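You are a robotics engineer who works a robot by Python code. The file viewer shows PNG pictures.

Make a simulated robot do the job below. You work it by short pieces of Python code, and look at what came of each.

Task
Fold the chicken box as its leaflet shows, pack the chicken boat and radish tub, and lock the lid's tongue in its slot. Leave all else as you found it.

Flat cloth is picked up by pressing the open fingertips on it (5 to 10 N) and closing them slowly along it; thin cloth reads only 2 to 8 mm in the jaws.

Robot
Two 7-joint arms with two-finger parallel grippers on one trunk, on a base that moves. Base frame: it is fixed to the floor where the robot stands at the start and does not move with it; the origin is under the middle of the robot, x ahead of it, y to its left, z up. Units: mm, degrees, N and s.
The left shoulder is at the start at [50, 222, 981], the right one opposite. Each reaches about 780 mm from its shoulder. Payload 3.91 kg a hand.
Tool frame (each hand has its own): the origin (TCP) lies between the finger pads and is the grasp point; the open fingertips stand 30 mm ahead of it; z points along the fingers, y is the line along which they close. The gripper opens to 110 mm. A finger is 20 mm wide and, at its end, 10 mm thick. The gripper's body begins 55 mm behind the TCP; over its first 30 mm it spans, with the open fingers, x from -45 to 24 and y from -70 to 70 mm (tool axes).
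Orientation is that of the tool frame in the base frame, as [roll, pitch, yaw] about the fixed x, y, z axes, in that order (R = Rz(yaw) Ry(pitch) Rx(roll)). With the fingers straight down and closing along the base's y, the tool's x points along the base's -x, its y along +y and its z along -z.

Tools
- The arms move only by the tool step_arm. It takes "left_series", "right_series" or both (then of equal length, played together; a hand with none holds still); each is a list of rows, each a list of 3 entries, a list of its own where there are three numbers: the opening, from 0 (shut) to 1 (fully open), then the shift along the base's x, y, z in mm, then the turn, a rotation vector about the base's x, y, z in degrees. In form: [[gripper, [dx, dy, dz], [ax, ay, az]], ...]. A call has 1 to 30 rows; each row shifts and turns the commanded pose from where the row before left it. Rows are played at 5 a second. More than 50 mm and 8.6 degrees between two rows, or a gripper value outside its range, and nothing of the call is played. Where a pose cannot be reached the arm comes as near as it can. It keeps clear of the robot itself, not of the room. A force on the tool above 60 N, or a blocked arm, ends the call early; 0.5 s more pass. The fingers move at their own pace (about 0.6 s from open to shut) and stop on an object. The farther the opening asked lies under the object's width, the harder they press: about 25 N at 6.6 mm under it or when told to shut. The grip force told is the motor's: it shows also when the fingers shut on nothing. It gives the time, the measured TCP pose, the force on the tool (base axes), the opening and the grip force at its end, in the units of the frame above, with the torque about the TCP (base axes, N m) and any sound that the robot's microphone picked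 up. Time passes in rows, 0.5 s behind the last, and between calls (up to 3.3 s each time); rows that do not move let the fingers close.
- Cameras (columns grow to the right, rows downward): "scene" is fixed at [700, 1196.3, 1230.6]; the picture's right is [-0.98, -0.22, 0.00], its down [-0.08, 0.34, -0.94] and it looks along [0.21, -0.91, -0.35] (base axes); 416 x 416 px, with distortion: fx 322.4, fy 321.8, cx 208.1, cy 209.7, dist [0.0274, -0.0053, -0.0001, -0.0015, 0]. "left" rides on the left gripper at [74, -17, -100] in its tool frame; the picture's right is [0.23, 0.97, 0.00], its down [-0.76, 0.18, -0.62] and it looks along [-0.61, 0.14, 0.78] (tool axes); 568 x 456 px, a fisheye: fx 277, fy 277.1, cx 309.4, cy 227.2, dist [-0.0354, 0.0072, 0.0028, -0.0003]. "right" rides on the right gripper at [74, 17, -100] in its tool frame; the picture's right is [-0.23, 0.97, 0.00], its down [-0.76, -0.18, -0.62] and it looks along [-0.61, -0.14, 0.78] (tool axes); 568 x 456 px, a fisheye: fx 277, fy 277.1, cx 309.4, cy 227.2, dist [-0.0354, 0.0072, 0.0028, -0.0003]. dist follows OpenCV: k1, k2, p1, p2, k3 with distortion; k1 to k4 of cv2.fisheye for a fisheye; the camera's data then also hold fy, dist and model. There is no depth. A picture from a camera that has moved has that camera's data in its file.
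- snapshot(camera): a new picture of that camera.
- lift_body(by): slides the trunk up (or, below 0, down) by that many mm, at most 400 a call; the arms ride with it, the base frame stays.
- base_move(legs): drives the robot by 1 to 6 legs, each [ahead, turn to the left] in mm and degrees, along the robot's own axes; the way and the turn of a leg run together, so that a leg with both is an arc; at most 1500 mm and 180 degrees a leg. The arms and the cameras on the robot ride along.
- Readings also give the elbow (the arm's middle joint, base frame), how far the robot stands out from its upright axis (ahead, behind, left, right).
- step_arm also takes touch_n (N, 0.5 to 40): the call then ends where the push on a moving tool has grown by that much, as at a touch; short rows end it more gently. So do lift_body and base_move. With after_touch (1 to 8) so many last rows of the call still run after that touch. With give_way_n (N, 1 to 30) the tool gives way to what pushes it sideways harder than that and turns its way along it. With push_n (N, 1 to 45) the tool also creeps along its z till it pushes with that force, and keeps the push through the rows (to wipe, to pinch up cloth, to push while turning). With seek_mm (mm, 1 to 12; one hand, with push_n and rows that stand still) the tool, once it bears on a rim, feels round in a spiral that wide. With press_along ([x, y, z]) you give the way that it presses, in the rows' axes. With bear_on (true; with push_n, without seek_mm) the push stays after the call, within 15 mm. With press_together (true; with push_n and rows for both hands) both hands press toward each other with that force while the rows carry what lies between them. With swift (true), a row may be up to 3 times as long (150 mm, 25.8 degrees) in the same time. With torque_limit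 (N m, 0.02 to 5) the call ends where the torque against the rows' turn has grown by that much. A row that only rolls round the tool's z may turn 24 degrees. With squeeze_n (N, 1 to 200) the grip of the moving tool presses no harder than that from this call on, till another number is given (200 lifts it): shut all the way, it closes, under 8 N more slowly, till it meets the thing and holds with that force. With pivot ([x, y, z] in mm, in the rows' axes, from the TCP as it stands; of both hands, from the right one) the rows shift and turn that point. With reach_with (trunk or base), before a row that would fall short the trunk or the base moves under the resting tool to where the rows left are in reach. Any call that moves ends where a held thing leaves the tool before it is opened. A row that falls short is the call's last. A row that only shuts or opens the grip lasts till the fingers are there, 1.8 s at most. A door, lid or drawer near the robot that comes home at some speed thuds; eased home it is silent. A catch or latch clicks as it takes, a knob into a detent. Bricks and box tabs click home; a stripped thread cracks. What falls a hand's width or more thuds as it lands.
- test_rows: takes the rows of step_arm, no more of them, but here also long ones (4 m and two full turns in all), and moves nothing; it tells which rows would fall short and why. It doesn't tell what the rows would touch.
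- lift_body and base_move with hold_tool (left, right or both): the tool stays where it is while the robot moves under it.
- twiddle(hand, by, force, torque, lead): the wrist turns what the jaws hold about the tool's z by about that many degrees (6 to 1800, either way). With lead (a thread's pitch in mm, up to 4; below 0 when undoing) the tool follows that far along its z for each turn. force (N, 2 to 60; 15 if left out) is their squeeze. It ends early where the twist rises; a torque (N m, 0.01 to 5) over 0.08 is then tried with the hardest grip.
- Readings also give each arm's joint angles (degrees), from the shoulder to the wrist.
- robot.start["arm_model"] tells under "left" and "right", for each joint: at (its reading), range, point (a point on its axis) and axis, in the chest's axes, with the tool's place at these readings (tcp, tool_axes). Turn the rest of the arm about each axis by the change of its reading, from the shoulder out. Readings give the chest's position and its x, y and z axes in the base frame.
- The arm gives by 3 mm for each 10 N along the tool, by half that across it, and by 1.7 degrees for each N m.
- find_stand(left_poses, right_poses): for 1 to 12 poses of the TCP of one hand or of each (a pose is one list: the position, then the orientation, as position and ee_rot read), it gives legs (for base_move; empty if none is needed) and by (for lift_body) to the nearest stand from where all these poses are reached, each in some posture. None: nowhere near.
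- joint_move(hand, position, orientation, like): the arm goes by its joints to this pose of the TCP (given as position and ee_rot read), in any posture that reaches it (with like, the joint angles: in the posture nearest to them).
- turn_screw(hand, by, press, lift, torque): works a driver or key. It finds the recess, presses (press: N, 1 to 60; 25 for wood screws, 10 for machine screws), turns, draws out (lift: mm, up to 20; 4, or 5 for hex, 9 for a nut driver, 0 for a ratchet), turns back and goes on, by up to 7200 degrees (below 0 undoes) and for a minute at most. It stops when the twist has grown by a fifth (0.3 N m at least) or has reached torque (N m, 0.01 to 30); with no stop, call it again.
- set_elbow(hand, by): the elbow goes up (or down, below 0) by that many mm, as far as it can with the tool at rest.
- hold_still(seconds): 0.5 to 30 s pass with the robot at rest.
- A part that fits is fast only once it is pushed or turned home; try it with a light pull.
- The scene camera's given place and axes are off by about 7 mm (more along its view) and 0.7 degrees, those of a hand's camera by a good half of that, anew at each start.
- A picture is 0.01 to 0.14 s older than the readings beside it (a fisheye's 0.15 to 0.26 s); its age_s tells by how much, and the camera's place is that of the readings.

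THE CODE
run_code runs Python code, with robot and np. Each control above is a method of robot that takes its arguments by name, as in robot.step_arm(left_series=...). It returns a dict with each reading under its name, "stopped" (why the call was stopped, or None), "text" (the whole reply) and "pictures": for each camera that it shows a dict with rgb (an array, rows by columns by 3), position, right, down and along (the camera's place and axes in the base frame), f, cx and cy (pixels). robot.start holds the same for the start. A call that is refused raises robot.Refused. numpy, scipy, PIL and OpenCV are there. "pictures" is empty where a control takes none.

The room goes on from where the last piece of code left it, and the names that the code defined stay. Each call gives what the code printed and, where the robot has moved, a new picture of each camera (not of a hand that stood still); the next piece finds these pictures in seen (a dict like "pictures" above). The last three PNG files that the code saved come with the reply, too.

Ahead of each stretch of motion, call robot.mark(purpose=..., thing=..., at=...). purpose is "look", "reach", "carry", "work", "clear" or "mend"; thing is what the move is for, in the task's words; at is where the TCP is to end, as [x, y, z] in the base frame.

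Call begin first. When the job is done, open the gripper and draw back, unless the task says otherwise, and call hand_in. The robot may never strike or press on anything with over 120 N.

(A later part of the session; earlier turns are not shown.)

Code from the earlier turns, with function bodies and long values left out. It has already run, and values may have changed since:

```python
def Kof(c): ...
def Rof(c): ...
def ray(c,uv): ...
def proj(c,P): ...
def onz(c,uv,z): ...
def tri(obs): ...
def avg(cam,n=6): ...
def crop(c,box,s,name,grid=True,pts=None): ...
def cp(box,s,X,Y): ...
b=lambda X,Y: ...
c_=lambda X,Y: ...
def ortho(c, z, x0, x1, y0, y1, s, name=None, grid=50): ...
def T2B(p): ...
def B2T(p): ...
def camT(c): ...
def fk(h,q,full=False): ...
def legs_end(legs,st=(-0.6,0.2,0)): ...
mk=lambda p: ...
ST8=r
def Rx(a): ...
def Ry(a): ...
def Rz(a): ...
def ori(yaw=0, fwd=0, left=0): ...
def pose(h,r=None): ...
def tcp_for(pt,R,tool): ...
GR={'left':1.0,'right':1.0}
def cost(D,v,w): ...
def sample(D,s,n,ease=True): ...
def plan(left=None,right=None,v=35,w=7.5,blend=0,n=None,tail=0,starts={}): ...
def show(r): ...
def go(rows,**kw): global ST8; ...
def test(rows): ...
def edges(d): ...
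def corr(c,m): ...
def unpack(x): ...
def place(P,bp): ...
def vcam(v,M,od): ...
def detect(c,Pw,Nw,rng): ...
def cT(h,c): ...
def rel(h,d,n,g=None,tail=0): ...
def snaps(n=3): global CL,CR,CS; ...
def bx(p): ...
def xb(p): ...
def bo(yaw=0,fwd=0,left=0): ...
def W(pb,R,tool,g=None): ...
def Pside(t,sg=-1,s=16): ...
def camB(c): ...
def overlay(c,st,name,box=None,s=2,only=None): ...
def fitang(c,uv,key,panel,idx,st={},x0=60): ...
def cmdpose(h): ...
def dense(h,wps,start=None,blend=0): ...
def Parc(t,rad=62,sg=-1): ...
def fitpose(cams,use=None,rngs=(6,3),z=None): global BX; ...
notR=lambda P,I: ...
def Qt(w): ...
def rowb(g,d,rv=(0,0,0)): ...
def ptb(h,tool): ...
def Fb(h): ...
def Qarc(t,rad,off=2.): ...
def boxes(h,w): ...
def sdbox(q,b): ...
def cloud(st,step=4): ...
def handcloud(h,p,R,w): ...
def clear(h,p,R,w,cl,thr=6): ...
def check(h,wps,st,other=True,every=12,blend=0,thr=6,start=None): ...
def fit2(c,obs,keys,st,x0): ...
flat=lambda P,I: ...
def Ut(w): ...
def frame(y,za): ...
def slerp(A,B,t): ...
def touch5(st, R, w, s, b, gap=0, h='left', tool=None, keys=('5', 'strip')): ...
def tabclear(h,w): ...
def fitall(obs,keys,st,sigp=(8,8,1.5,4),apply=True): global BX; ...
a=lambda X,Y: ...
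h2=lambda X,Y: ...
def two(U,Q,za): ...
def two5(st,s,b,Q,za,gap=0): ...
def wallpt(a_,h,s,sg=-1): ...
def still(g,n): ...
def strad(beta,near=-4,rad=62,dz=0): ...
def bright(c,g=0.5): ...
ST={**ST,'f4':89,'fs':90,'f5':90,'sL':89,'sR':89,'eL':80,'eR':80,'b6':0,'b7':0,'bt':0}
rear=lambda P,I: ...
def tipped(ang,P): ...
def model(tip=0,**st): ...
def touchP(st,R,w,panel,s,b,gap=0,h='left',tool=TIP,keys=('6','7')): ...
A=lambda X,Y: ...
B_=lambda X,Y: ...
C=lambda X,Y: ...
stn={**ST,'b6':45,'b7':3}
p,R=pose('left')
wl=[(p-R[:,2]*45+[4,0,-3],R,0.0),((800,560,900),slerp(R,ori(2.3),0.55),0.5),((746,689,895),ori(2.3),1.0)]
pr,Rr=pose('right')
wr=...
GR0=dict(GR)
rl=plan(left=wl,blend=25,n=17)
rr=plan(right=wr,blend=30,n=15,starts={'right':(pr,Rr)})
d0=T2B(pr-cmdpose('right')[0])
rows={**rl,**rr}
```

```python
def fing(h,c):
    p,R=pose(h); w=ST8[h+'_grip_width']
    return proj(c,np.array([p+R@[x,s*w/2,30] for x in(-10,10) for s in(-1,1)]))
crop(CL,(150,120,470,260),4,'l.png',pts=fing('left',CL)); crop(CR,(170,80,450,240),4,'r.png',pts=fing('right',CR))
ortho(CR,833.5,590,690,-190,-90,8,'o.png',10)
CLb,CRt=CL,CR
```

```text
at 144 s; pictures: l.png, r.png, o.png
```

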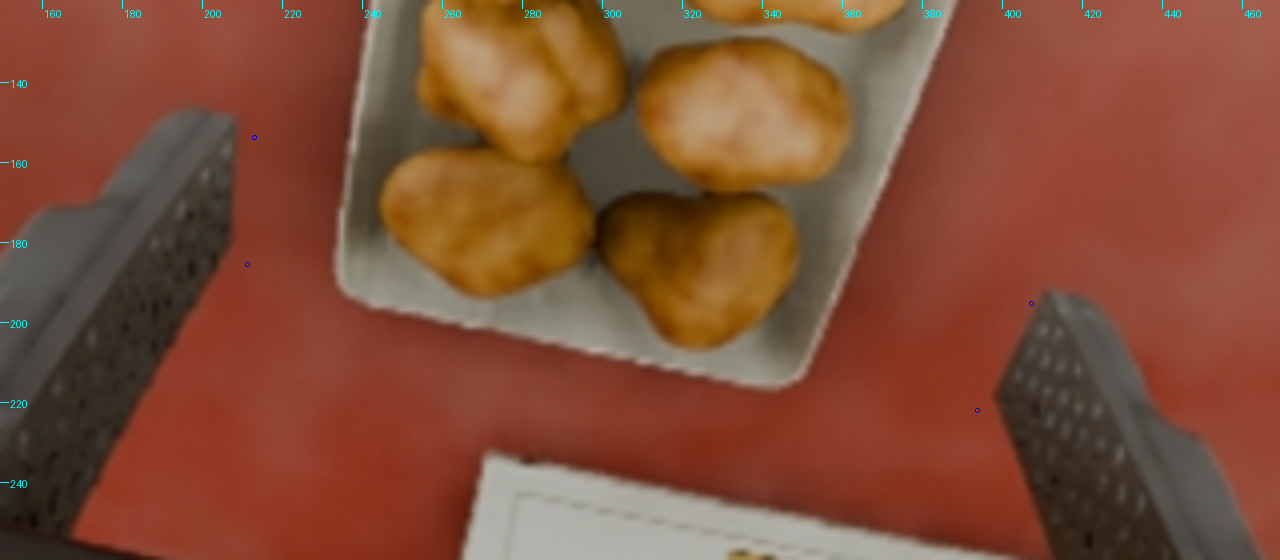

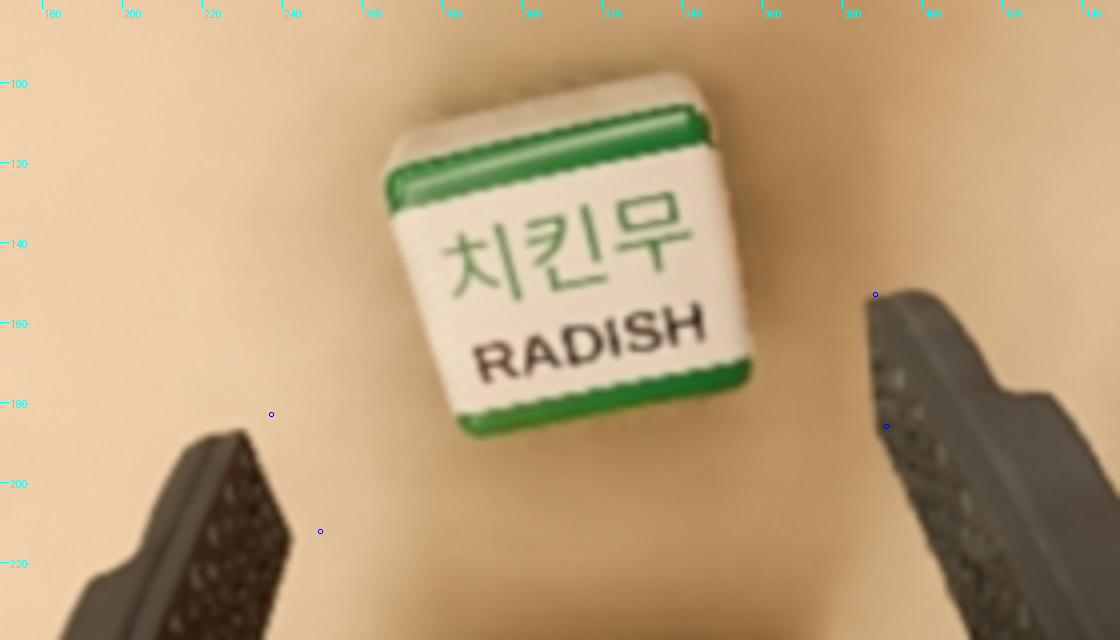

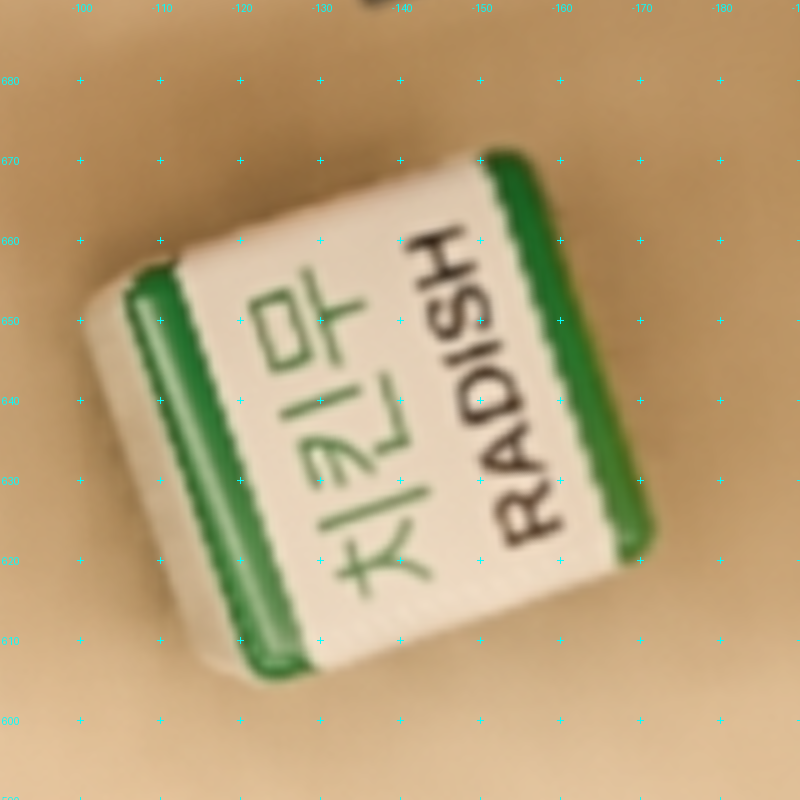

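```python
robot.mark(purpose='reach',thing='chicken boat and radish tub',at=T2B([746.2,688.8,819]).tolist())
r=go(plan(left=[((746.2,688.8,842),ori(1.1),1.0)],right=[((639.6,-138.3,862),ori(-71.5),0.75)],v=20))
p,R=pose('left'); print('left off',p[:2]-[746.2,688.8])
snaps(3)
crop(CL,(100,50,520,330),2.5,'l.png',pts=fing('left',CL)); crop(CR,(130,60,490,300),3,'r.png',pts=fing('right',CR))
ortho(CL,804,660,830,600,780,5,'o.png',20)
```

```text
left tcp [746.1 688.8 840.2] tip [746.  688.7 810.2] z [-0.003, -0.005, -1.0] y [-0.019, 1.0, -0.005] F [0.5 0.7 0.5] T [-0.03, -0.0, 0.0] w 109.7 gf 0.1 q [76.2, 49.3, -93.5, 67.8, 87.1, -73.8, 19.2]
right tcp [ 639.9 -137.7  864. ] tip [ 640.1 -137.7  834. ] z [0.008, -0.001, -1.0] y [0.949, 0.316, 0.007] F [-0.6 -0.3 -0.7] T [0.05, -0.01, -0.01] w 81.1 gf 0.1 q [83.1, 77.9, -102.6, 91.8, -92.4, 70.4, -93.0]
stopped: None | chest [ 231.8  316.5 1161.7] | ["left joints allow a turn about the tool's z of: [190.0, -150.0]", "right joints allow a turn about the tool's z of: [260.0, -80.0]"]
left off [-0.1  0. ]
at 145 s; pictures: scene, right, left, l.png, r.png, o.png
```

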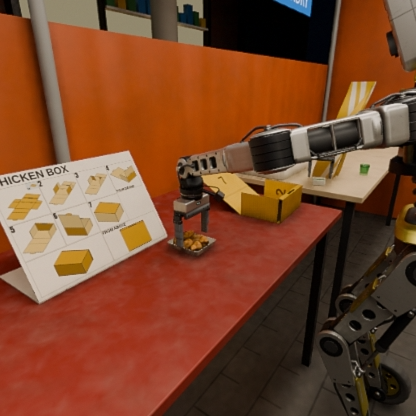

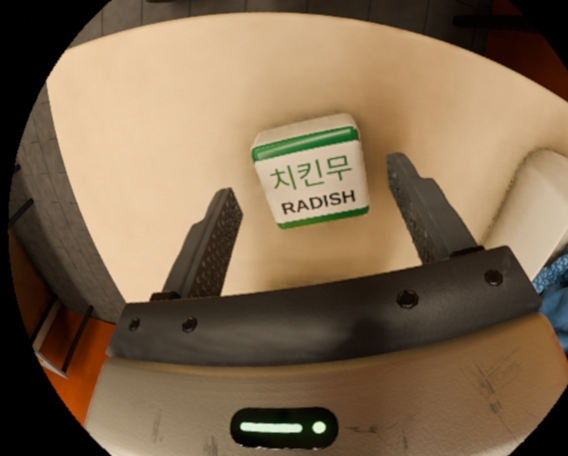

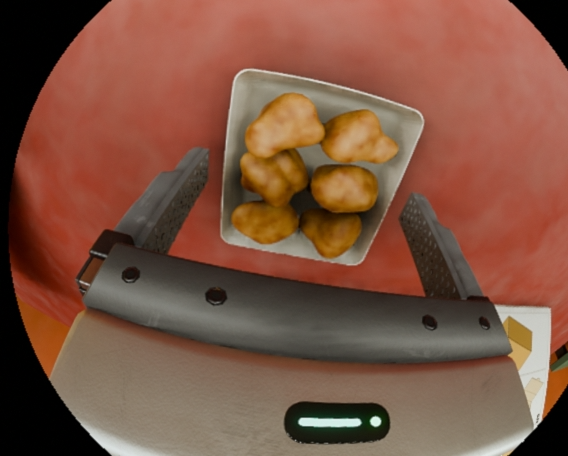

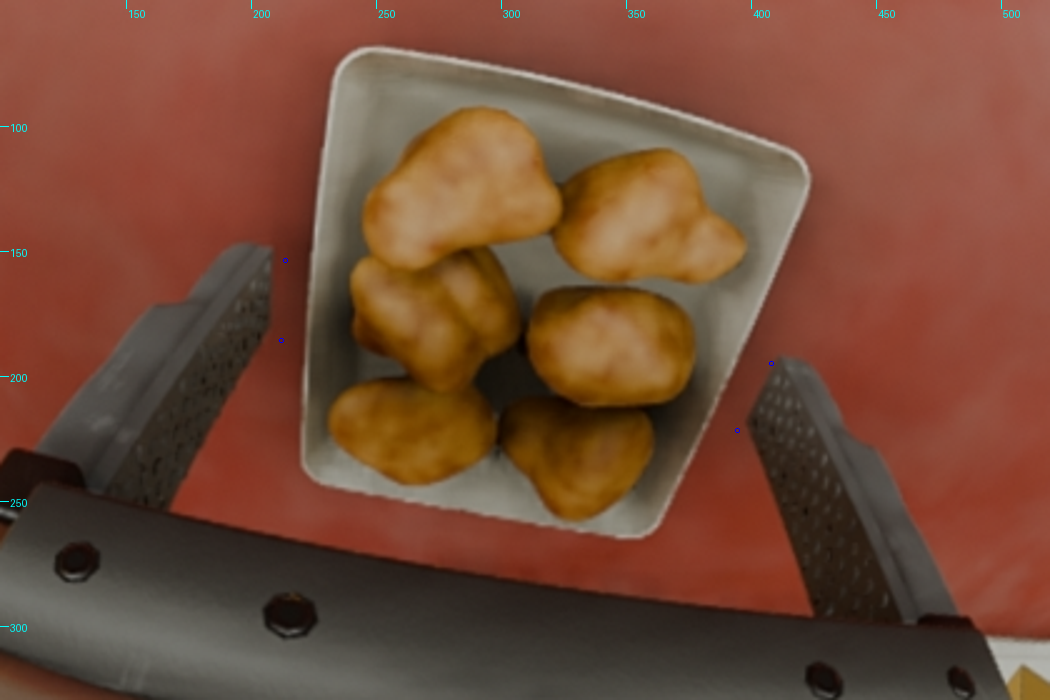

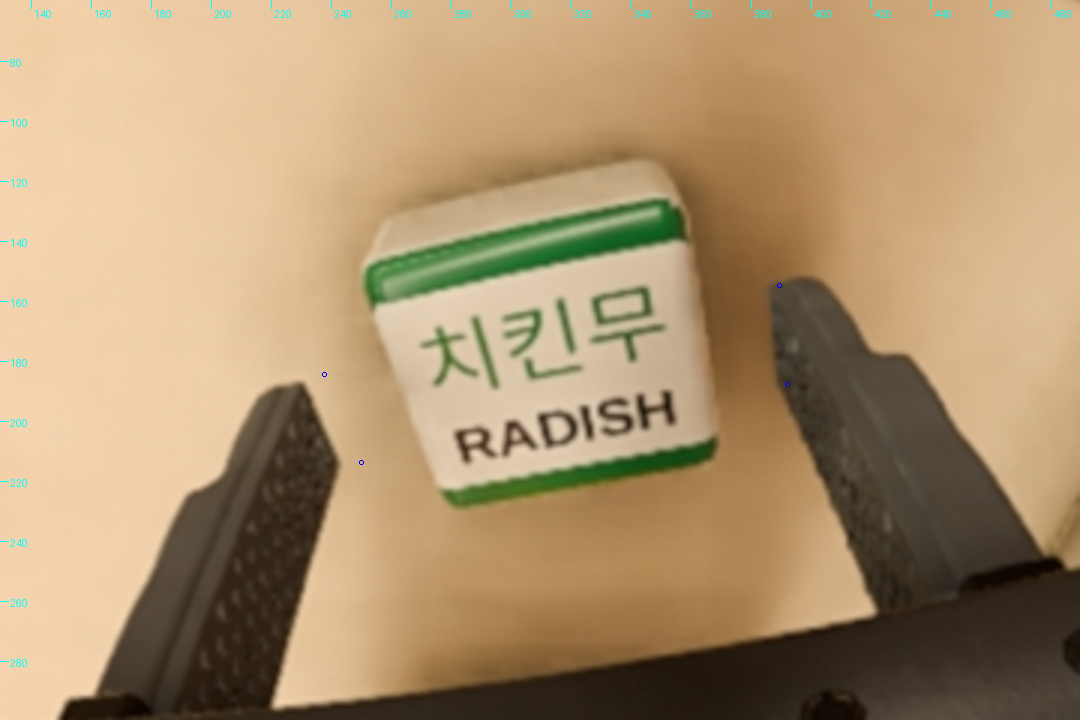

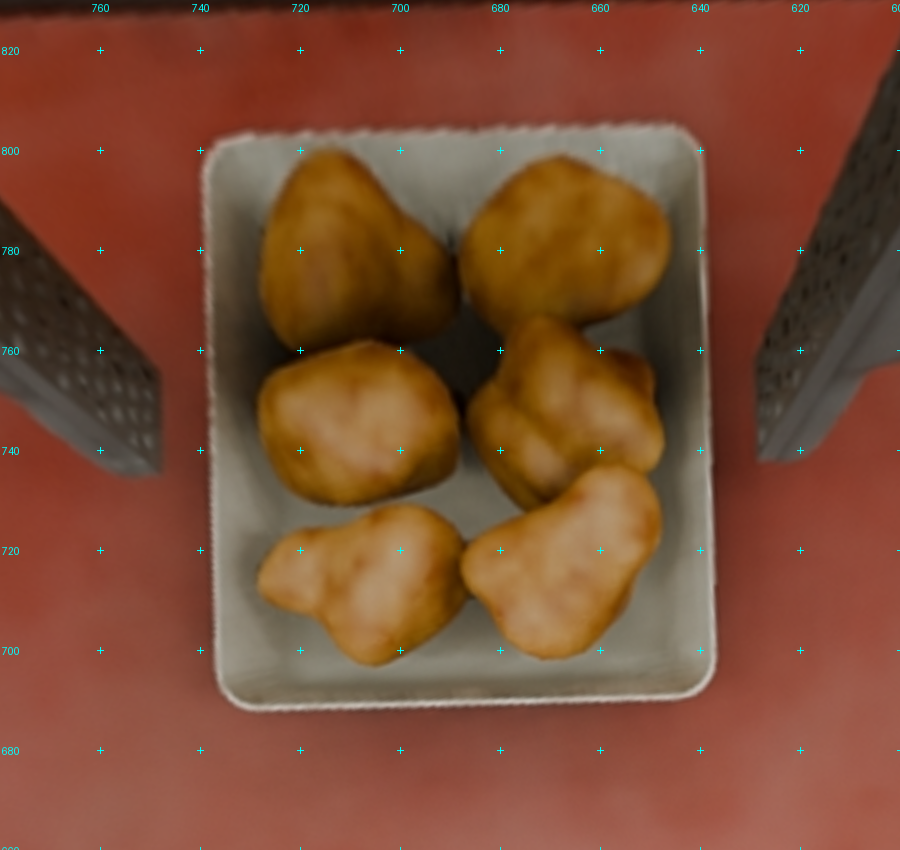

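```python
rows=plan(left=[((746.8,688.3,818),ori(1.3),1.0)],right=[((640,-137.8,843),ori(-71.5),0.68)],v=10,n=3)
for h in rows: rows[h]+=still(0,1)
r=go(rows,squeeze_n=9)
snaps(3)
crop(CL,(100,50,520,330),2.5,'l.png'); crop(CR,(130,60,490,300),3,'r.png')
```

```text
left tcp [744.8 686.6 819.3] tip [744.9 686.7 789.3] z [0.002, 0.002, -1.0] y [-0.028, 1.0, 0.002] F [-0.   0.3  0.6] T [0.0, -0.03, -0.03] w 99.6 gf 7.4 q [75.3, 47.9, -96.0, 66.0, 87.6, -70.4, 19.8]
right tcp [ 640.1 -137.5  842.7] tip [ 640.  -137.5  812.7] z [-0.006, 0.0, -1.0] y [0.949, 0.316, -0.005] F [-0.9  0.1  0. ] T [-0.01, 0.02, 0.01] w 57.7 gf 7.3 q [80.7, 76.3, -103.3, 89.6, -92.1, 68.0, -93.5]
stopped: None | chest [ 232.   316.6 1161.5] | ["left joints allow a turn about the tool's z of: [190.0, -150.0]", "right joints allow a turn about the tool's z of: [260.0, -70.0]"]
at 148 s; pictures: scene, right, left, l.png, r.png
```

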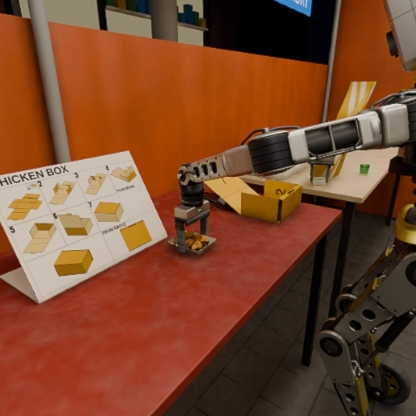

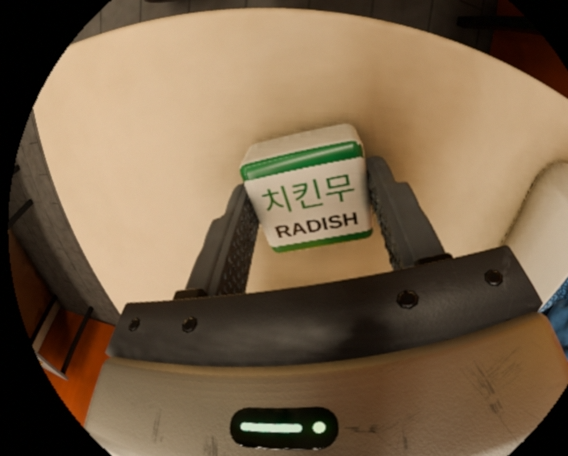

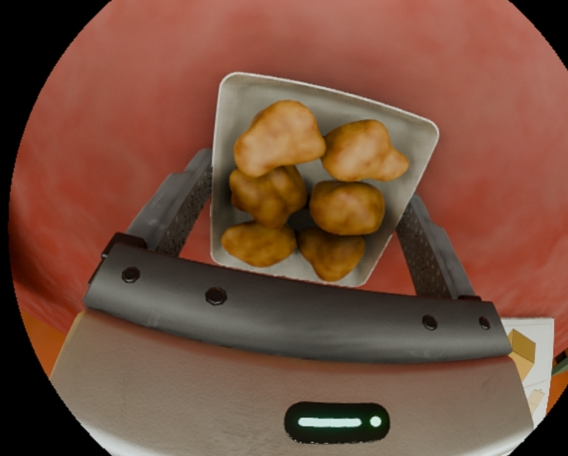

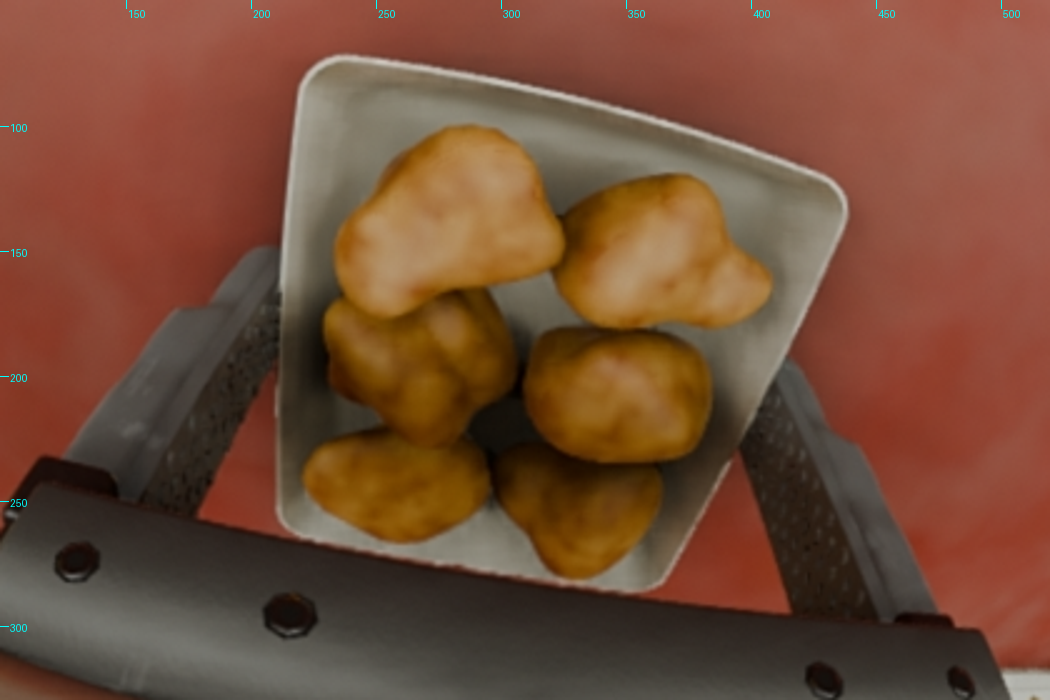

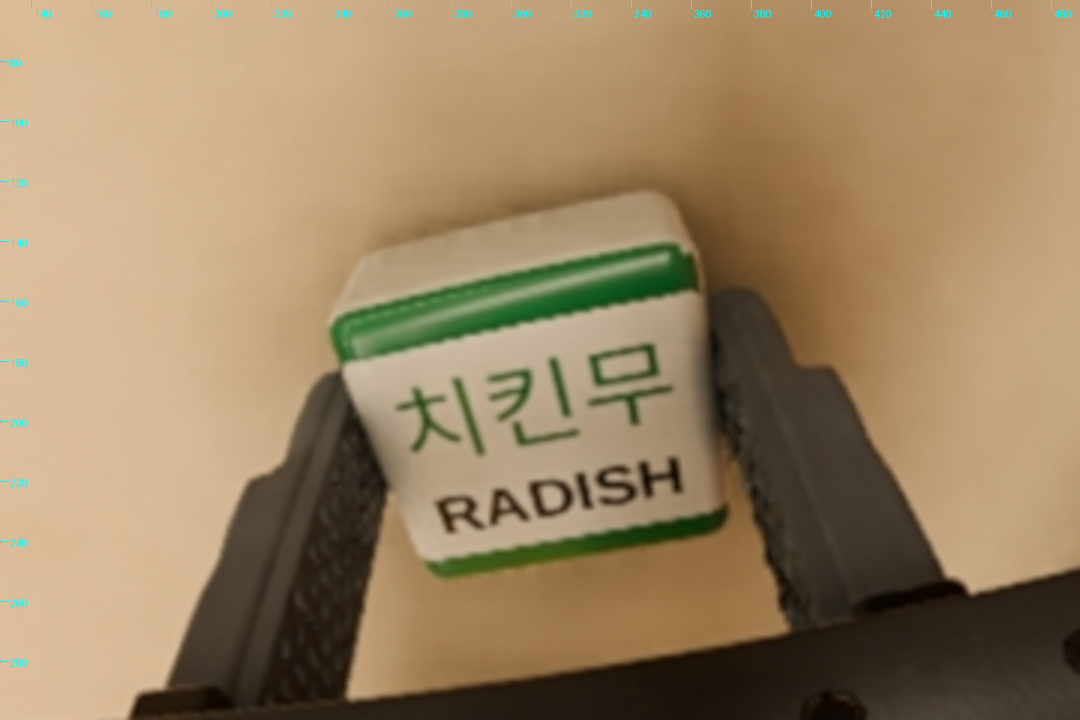

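```python
pl,Rl=pose('left'); pr,Rr=pose('right'); GL0,GR0p=pl.copy(),pr.copy(); CLg,CRg=CL,CR
robot.mark(purpose='carry',thing='chicken boat and radish tub',at=T2B(bx([88,24,39.3])).tolist())
rows={h+'_series':[[0,[0,0,z],[0,0,0]] for z in (7,16,14)] for h in('left','right')}
r=go(rows); snaps(3)
print(np.abs(CL['rgb'][80:280,220:400].astype(float)-CLg['rgb'][80:280,220:400]).mean())
crop(CL,(100,50,520,330),2.5,'l.png'); crop(CS,(140,170,260,270),8,'s.png')
```

```text
left tcp [745.8 687.  856.3] tip [745.8 687.1 826.3] z [0.002, 0.004, -1.0] y [-0.03, 1.0, 0.003] F [-0.8 -0.4 -0.7] T [-0.04, -0.01, -0.03] w 99.6 gf 7.7 q [78.9, 50.4, -94.5, 70.1, 87.6, -75.3, 21.0]
right tcp [ 639.7 -137.4  880.7] tip [ 639.5 -137.4  850.7] z [-0.007, -0.002, -1.0] y [0.949, 0.314, -0.007] F [-0.   0.5 -0.6] T [0.04, 0.04, 0.0] w 57.6 gf 7.7 q [84.2, 78.6, -100.5, 92.4, -91.8, 74.3, -93.4]
stopped: None | chest [ 232.   318.2 1161.5] | ["left joints allow a turn about the tool's z of: [190.0, -150.0]", "right joints allow a turn about the tool's z of: [260.0, -70.0]"]
4.6343703703703705
at 149 s; pictures: scene, right, left, l.png, s.png
```

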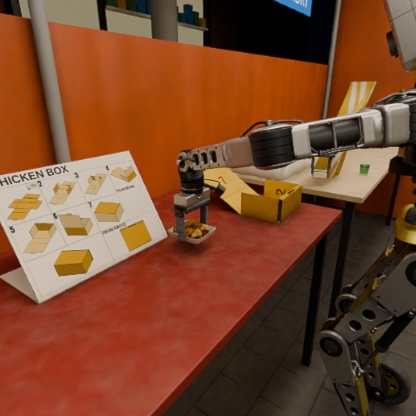

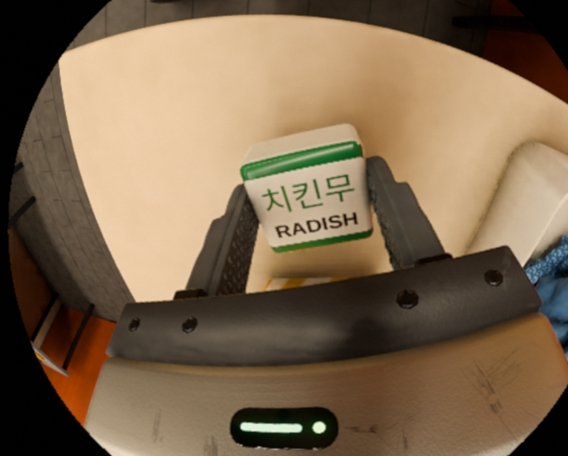

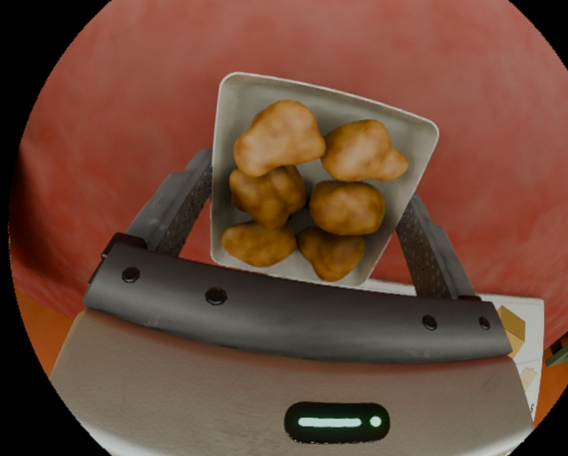

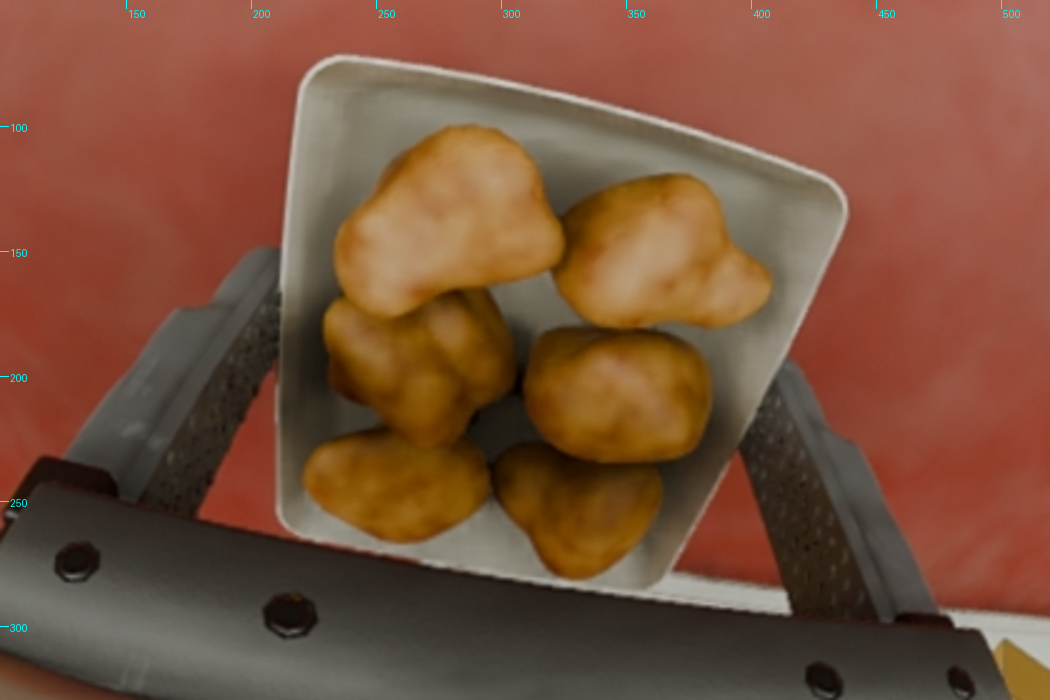

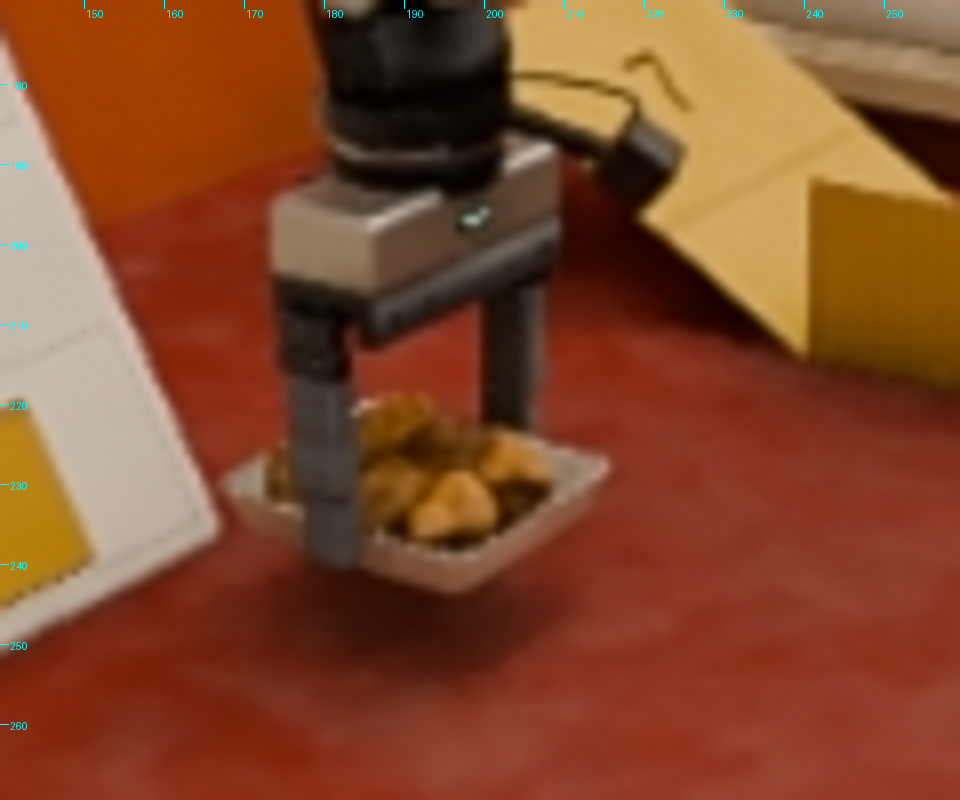

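```python
wl=[((740,640,915),ori(1.3),0),((712,440,938),ori(1),0),(bx([88,24,150]),bo(0.3),0)]
wr=[((648,-100,925),ori(-76),0),((672,20,935),ori(-85),0)]
rows=plan(left=wl,right=wr,v=32,blend=40); test(rows)
r=go(rows); snaps(3)
overlay(CL,ST,'l.png'); overlay(CR,ST,'r.png'); overlay(CS,ST,'s.png',(180,80,350,250),6)
```

```text
{'left_series': 15, 'right_series': 15} every row is in reach
left tcp [700.2 291.8 936. ] tip [700.  291.7 906. ] z [-0.007, -0.002, -1.0] y [-0.012, 1.0, -0.002] F [ 0.3  0.9 -1.1] T [-0.01, 0.02, 0.0] w 99.6 gf 7.3 q [87.2, 4.6, -93.5, 73.7, 88.7, -85.7, 68.9]
right tcp [671.3  22.  934.7] tip [671.4  21.9 904.7] z [0.002, -0.002, -1.0] y [0.995, 0.096, 0.002] F [-0.3  0.3 -0.4] T [0.0, 0.0, -0.02] w 57.6 gf 7.3 q [89.7, 62.4, -97.0, 103.3, -92.0, 82.9, -53.5]
stopped: None | chest [ 232.   317.7 1162.9] | ["left joints allow a turn about the tool's z of: [240.0, -100.0]", "right joints allow a turn about the tool's z of: [220.0, -110.0]"]
at 153 s; pictures: scene, right, left, l.png, r.png, s.png
```

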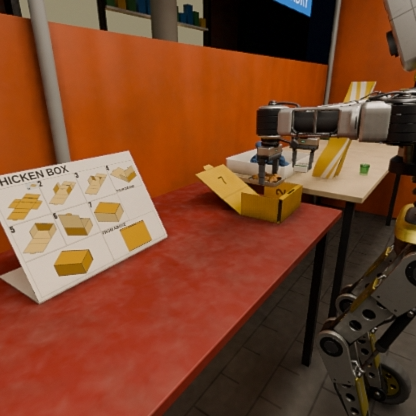

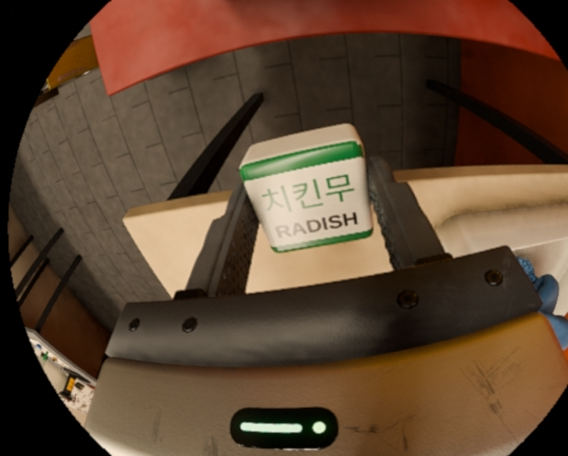

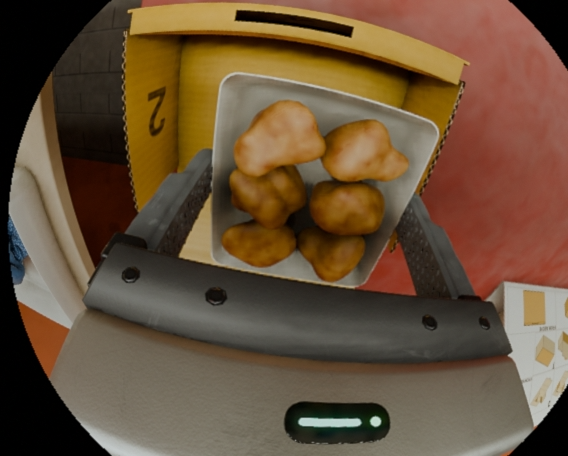

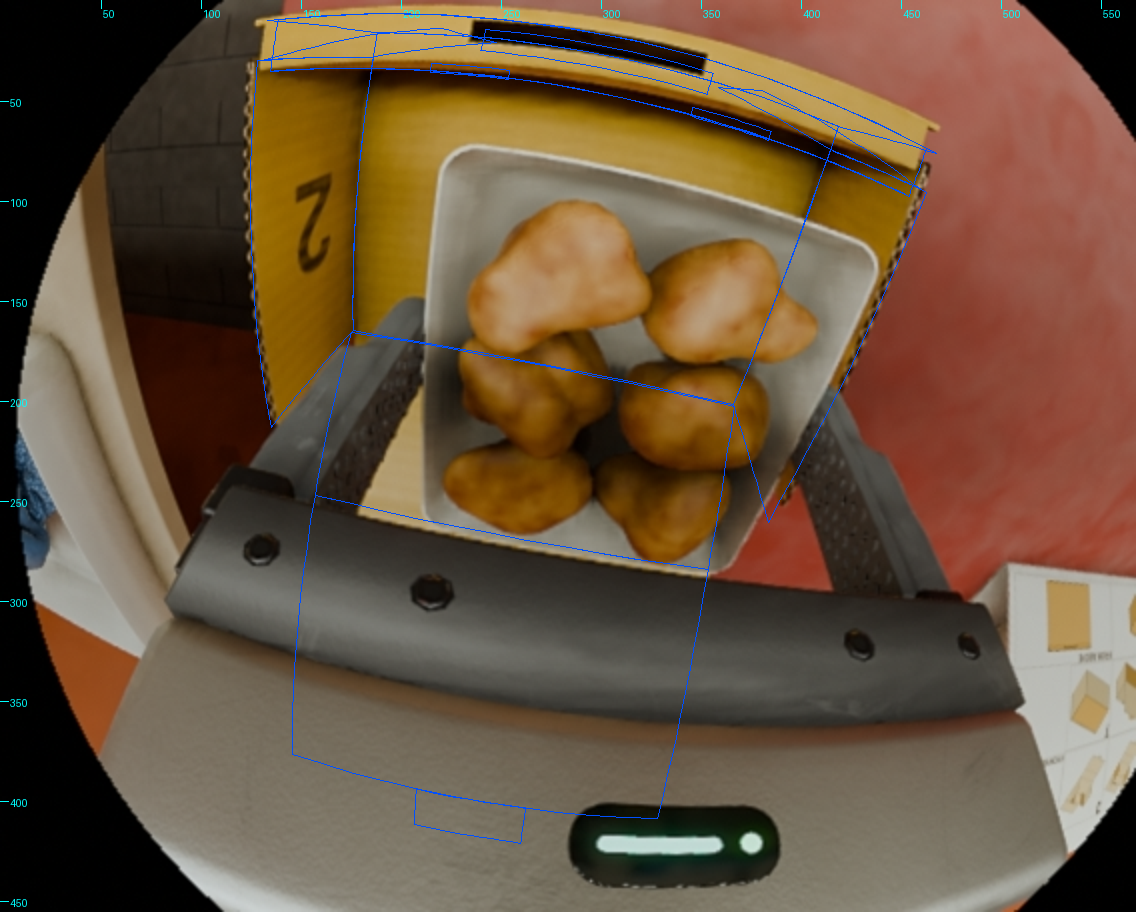

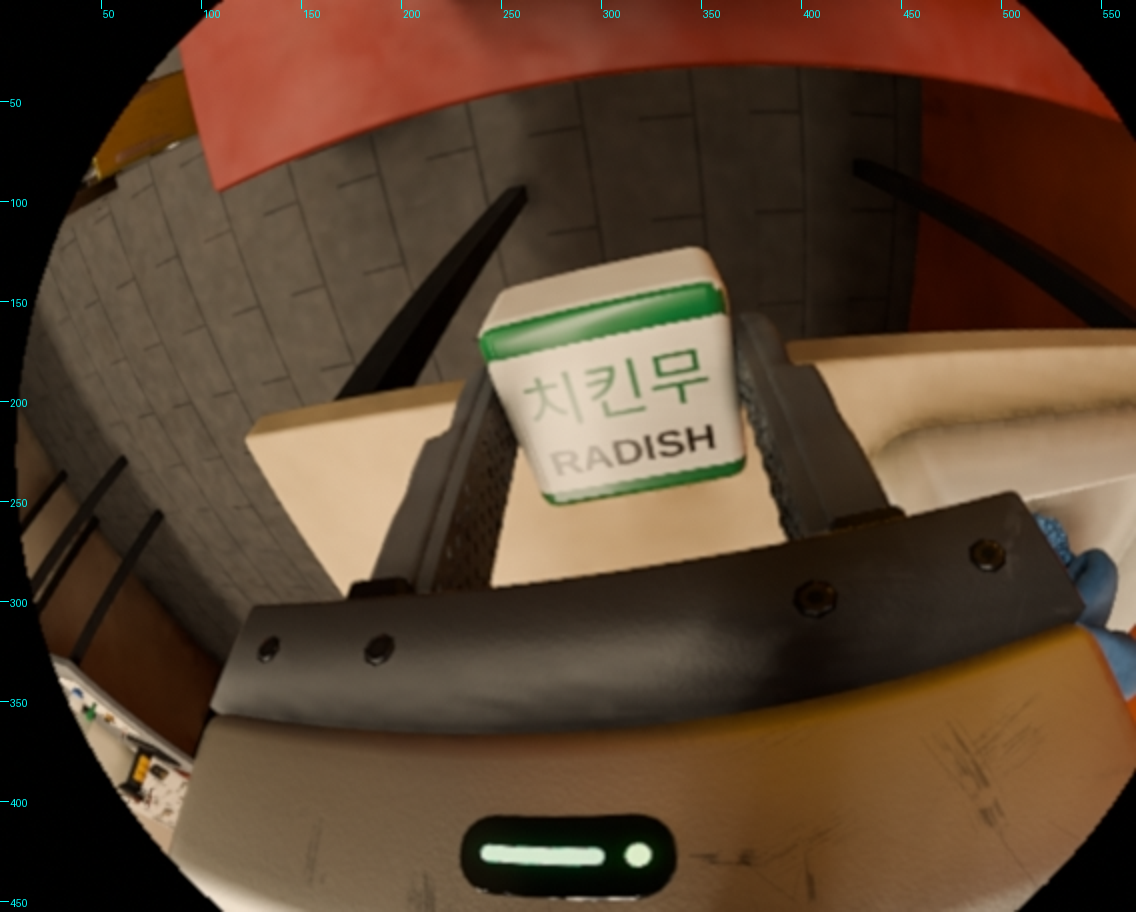

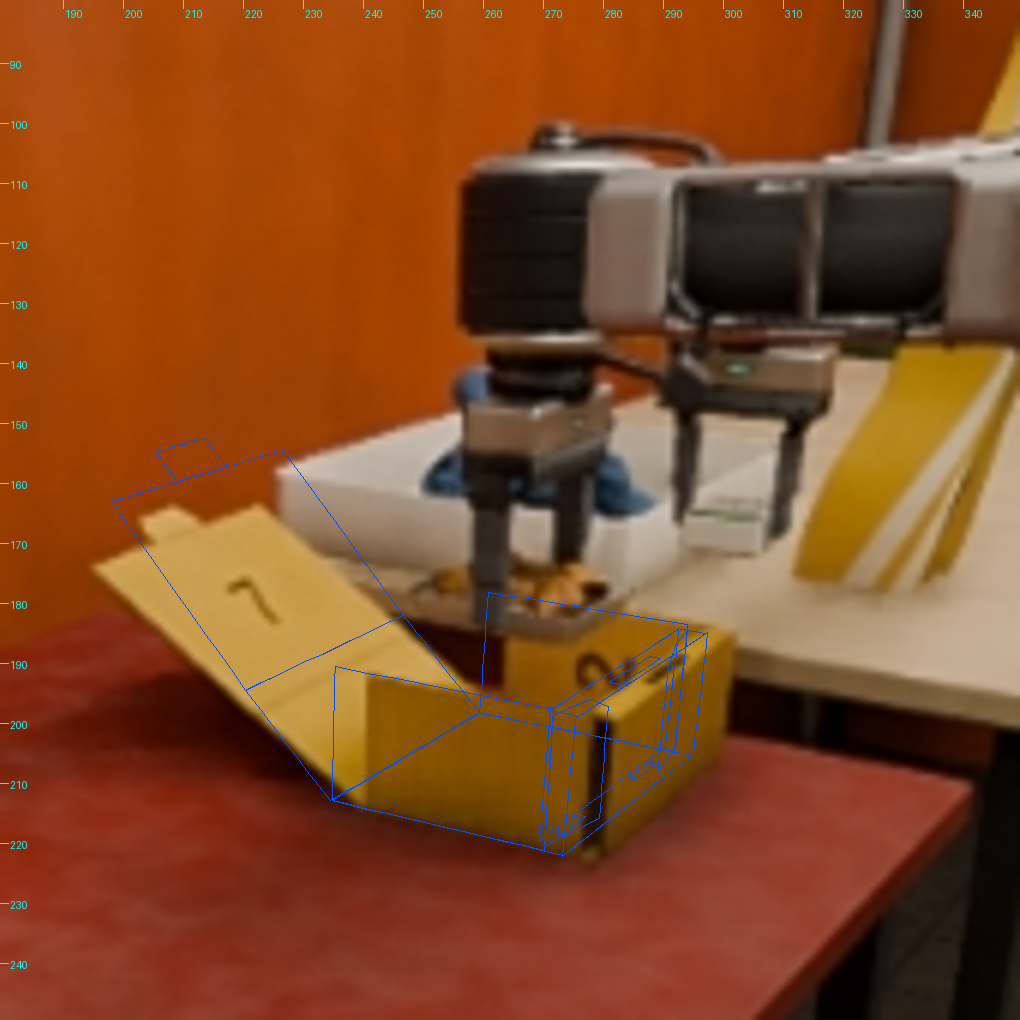

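```python
obs=[(CL,'4',3,h2(257,22)),(CL,'4',2,h2(939,128)),(CL,'tslot',0,h2(475,20)),(CL,'tslot',1,h2(708,54)),(CL,'tslot',2,h2(704,75)),(CL,'tslot',3,h2(469,41)),
(CL,'sideL',3,h2(926,166)),(CL,'sideR',3,h2(252,63)),(CL,'sideR',(2,3),h2(262,360)),(CL,'sideL',(2,3),h2(848,372)),(CL,'sideL',(2,3),h2(785,500)),(CL,'base',(0,3),h2(355,250)),(CL,'base',(2,3),h2(806,205))]
obs[-2]=(CL,'sideR',(0,1),h2(355,250)); obs[-1]=(CL,'sideL',(0,1),h2(806,205))
s=fitall(obs,['sL','sR'],ST,apply=False)
ortho(bright(CL,.8),871.5,590,800,140,390,4.4,'o.png',20)
```

```text
pose [608.6 259.3 783.7   2.9] {'sL': 89.8, 'sR': 89.5} res [ 0.2  0.2 -0.5  0.   0.2 -0.  -0.4 -0.1 -1.  -0.   1.2  0.1  0.4  0.1
 -0.6 -0.4  0.7 -0.6  0.1  0.2 -1.3]
at 153 s; pictures: o.png
```

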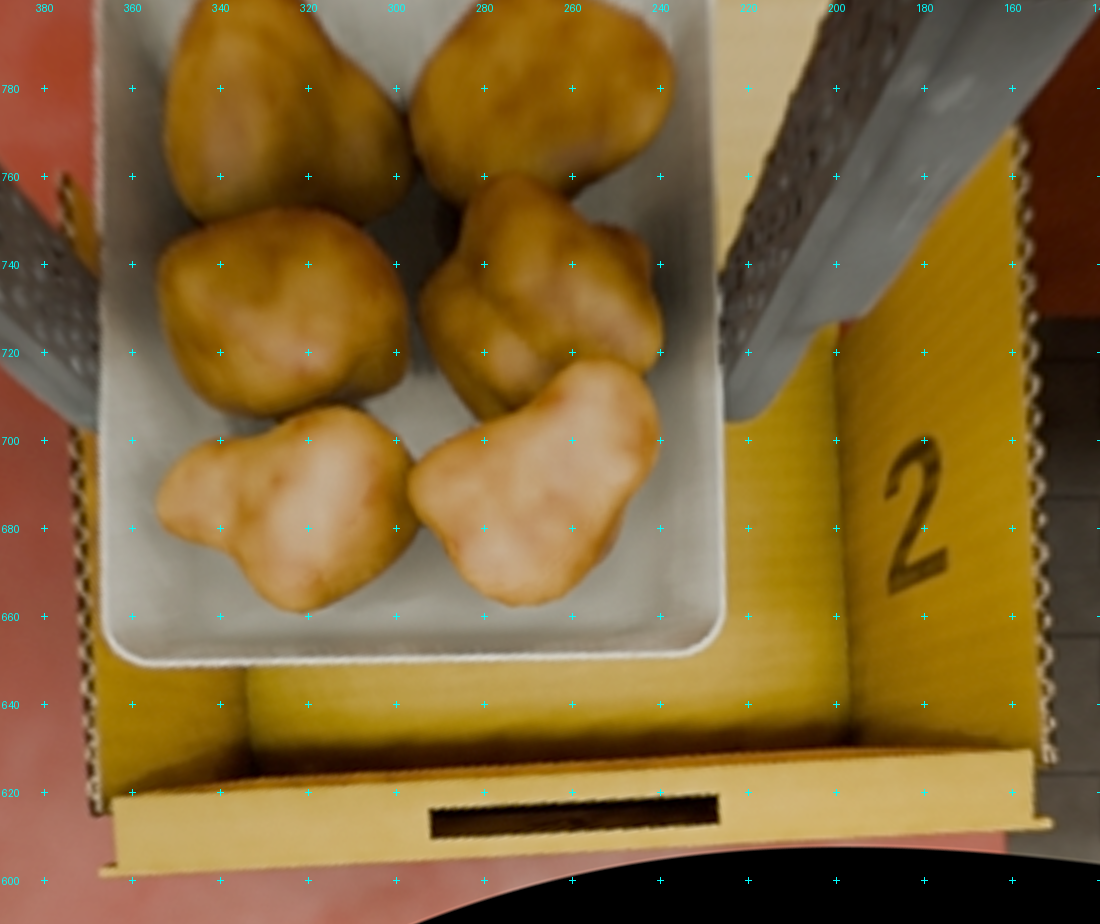

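```python
BX=np.array([608.6,259.3,782.5,2.9]); ST.update(sL=90,sR=90,b6=33,b7=0)
robot.mark(purpose='carry',thing='chicken boat',at=T2B(bx([88,24,39.3])).tolist())
wl=[(bx([88,24,132]),bo(-0.4),0),(bx([88,24,45]),bo(-0.4),0)]
print(clear('left',bx([88,24,39]),bo(-.4),109,cloud(ST),8))
r=go(plan(left=wl,v=22,blend=10))
r=go(rel('left',[0,0,-(pose('left')[0][2]-819.5)],3),touch_n=2)
snaps(3); print(ptb('left',[0,0,0]))
overlay(CL,ST,'l.png'); overlay(CS,ST,'s.png',(180,80,350,250),6)
```

```text
{}
left tcp [696.6 282.5 824.7] tip [696.7 282.4 794.7] z [0.002, -0.002, -1.0] y [-0.044, 0.999, -0.002] F [-0.1  0.1 -1.8] T [-0.01, 0.01, 0.01] w 99.6 gf 7.9 q [75.6, 1.0, -98.5, 66.2, 79.9, -76.1, 69.1]
right tcp [673.1  19.1 935. ] tip [673.2  19.  905. ] z [0.002, -0.002, -1.0] y [0.995, 0.096, 0.002] F [ 0.1 -0.3 -0.4] T [0.01, -0.02, 0.02] w 57.6 gf 7.6 q [89.7, 62.5, -97.0, 103.3, -92.0, 82.9, -53.6]
stopped: None | chest [ 232.   317.6 1162.9] | ["left joints allow a turn about the tool's z of: [240.0, -100.0]"]
left tcp [695.2 283.4 822.7] tip [695.3 283.3 792.7] z [0.004, -0.003, -1.0] y [-0.045, 0.999, -0.003] F [-0.7 -0.4 -2.4] T [-0.04, -0.01, -0.03] w 99.6 gf 7.2 q [75.3, 1.1, -98.6, 66.2, 79.6, -75.9, 69.1]
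right tcp [673.1  19.2 935. ] tip [673.1  19.2 905. ] z [0.002, -0.002, -1.0] y [0.995, 0.096, 0.002] F [-0.5  0.7 -1.4] T [-0.01, -0.04, 0.05] w 57.6 gf 7.8 q [89.7, 62.4, -97.0, 103.2, -92.0, 82.9, -53.6]
stopped: stopped in row 3 (left hand): the force on the tool changed by as much as was asked; the commanded pose now lies on the row's line, as far along as the tool got | chest [ 232.   317.7 1162.9] | ["left joints allow a turn about the tool's z of: [240.0, -100.0]", "stopped in row 3 (left hand): the force on the tool changed by as much as was asked; the commanded pose now lies on the row's line, as far along as the tool got"]
[87.7 19.7 40.2]
at 155 s; pictures: scene, left, l.png, s.png
```

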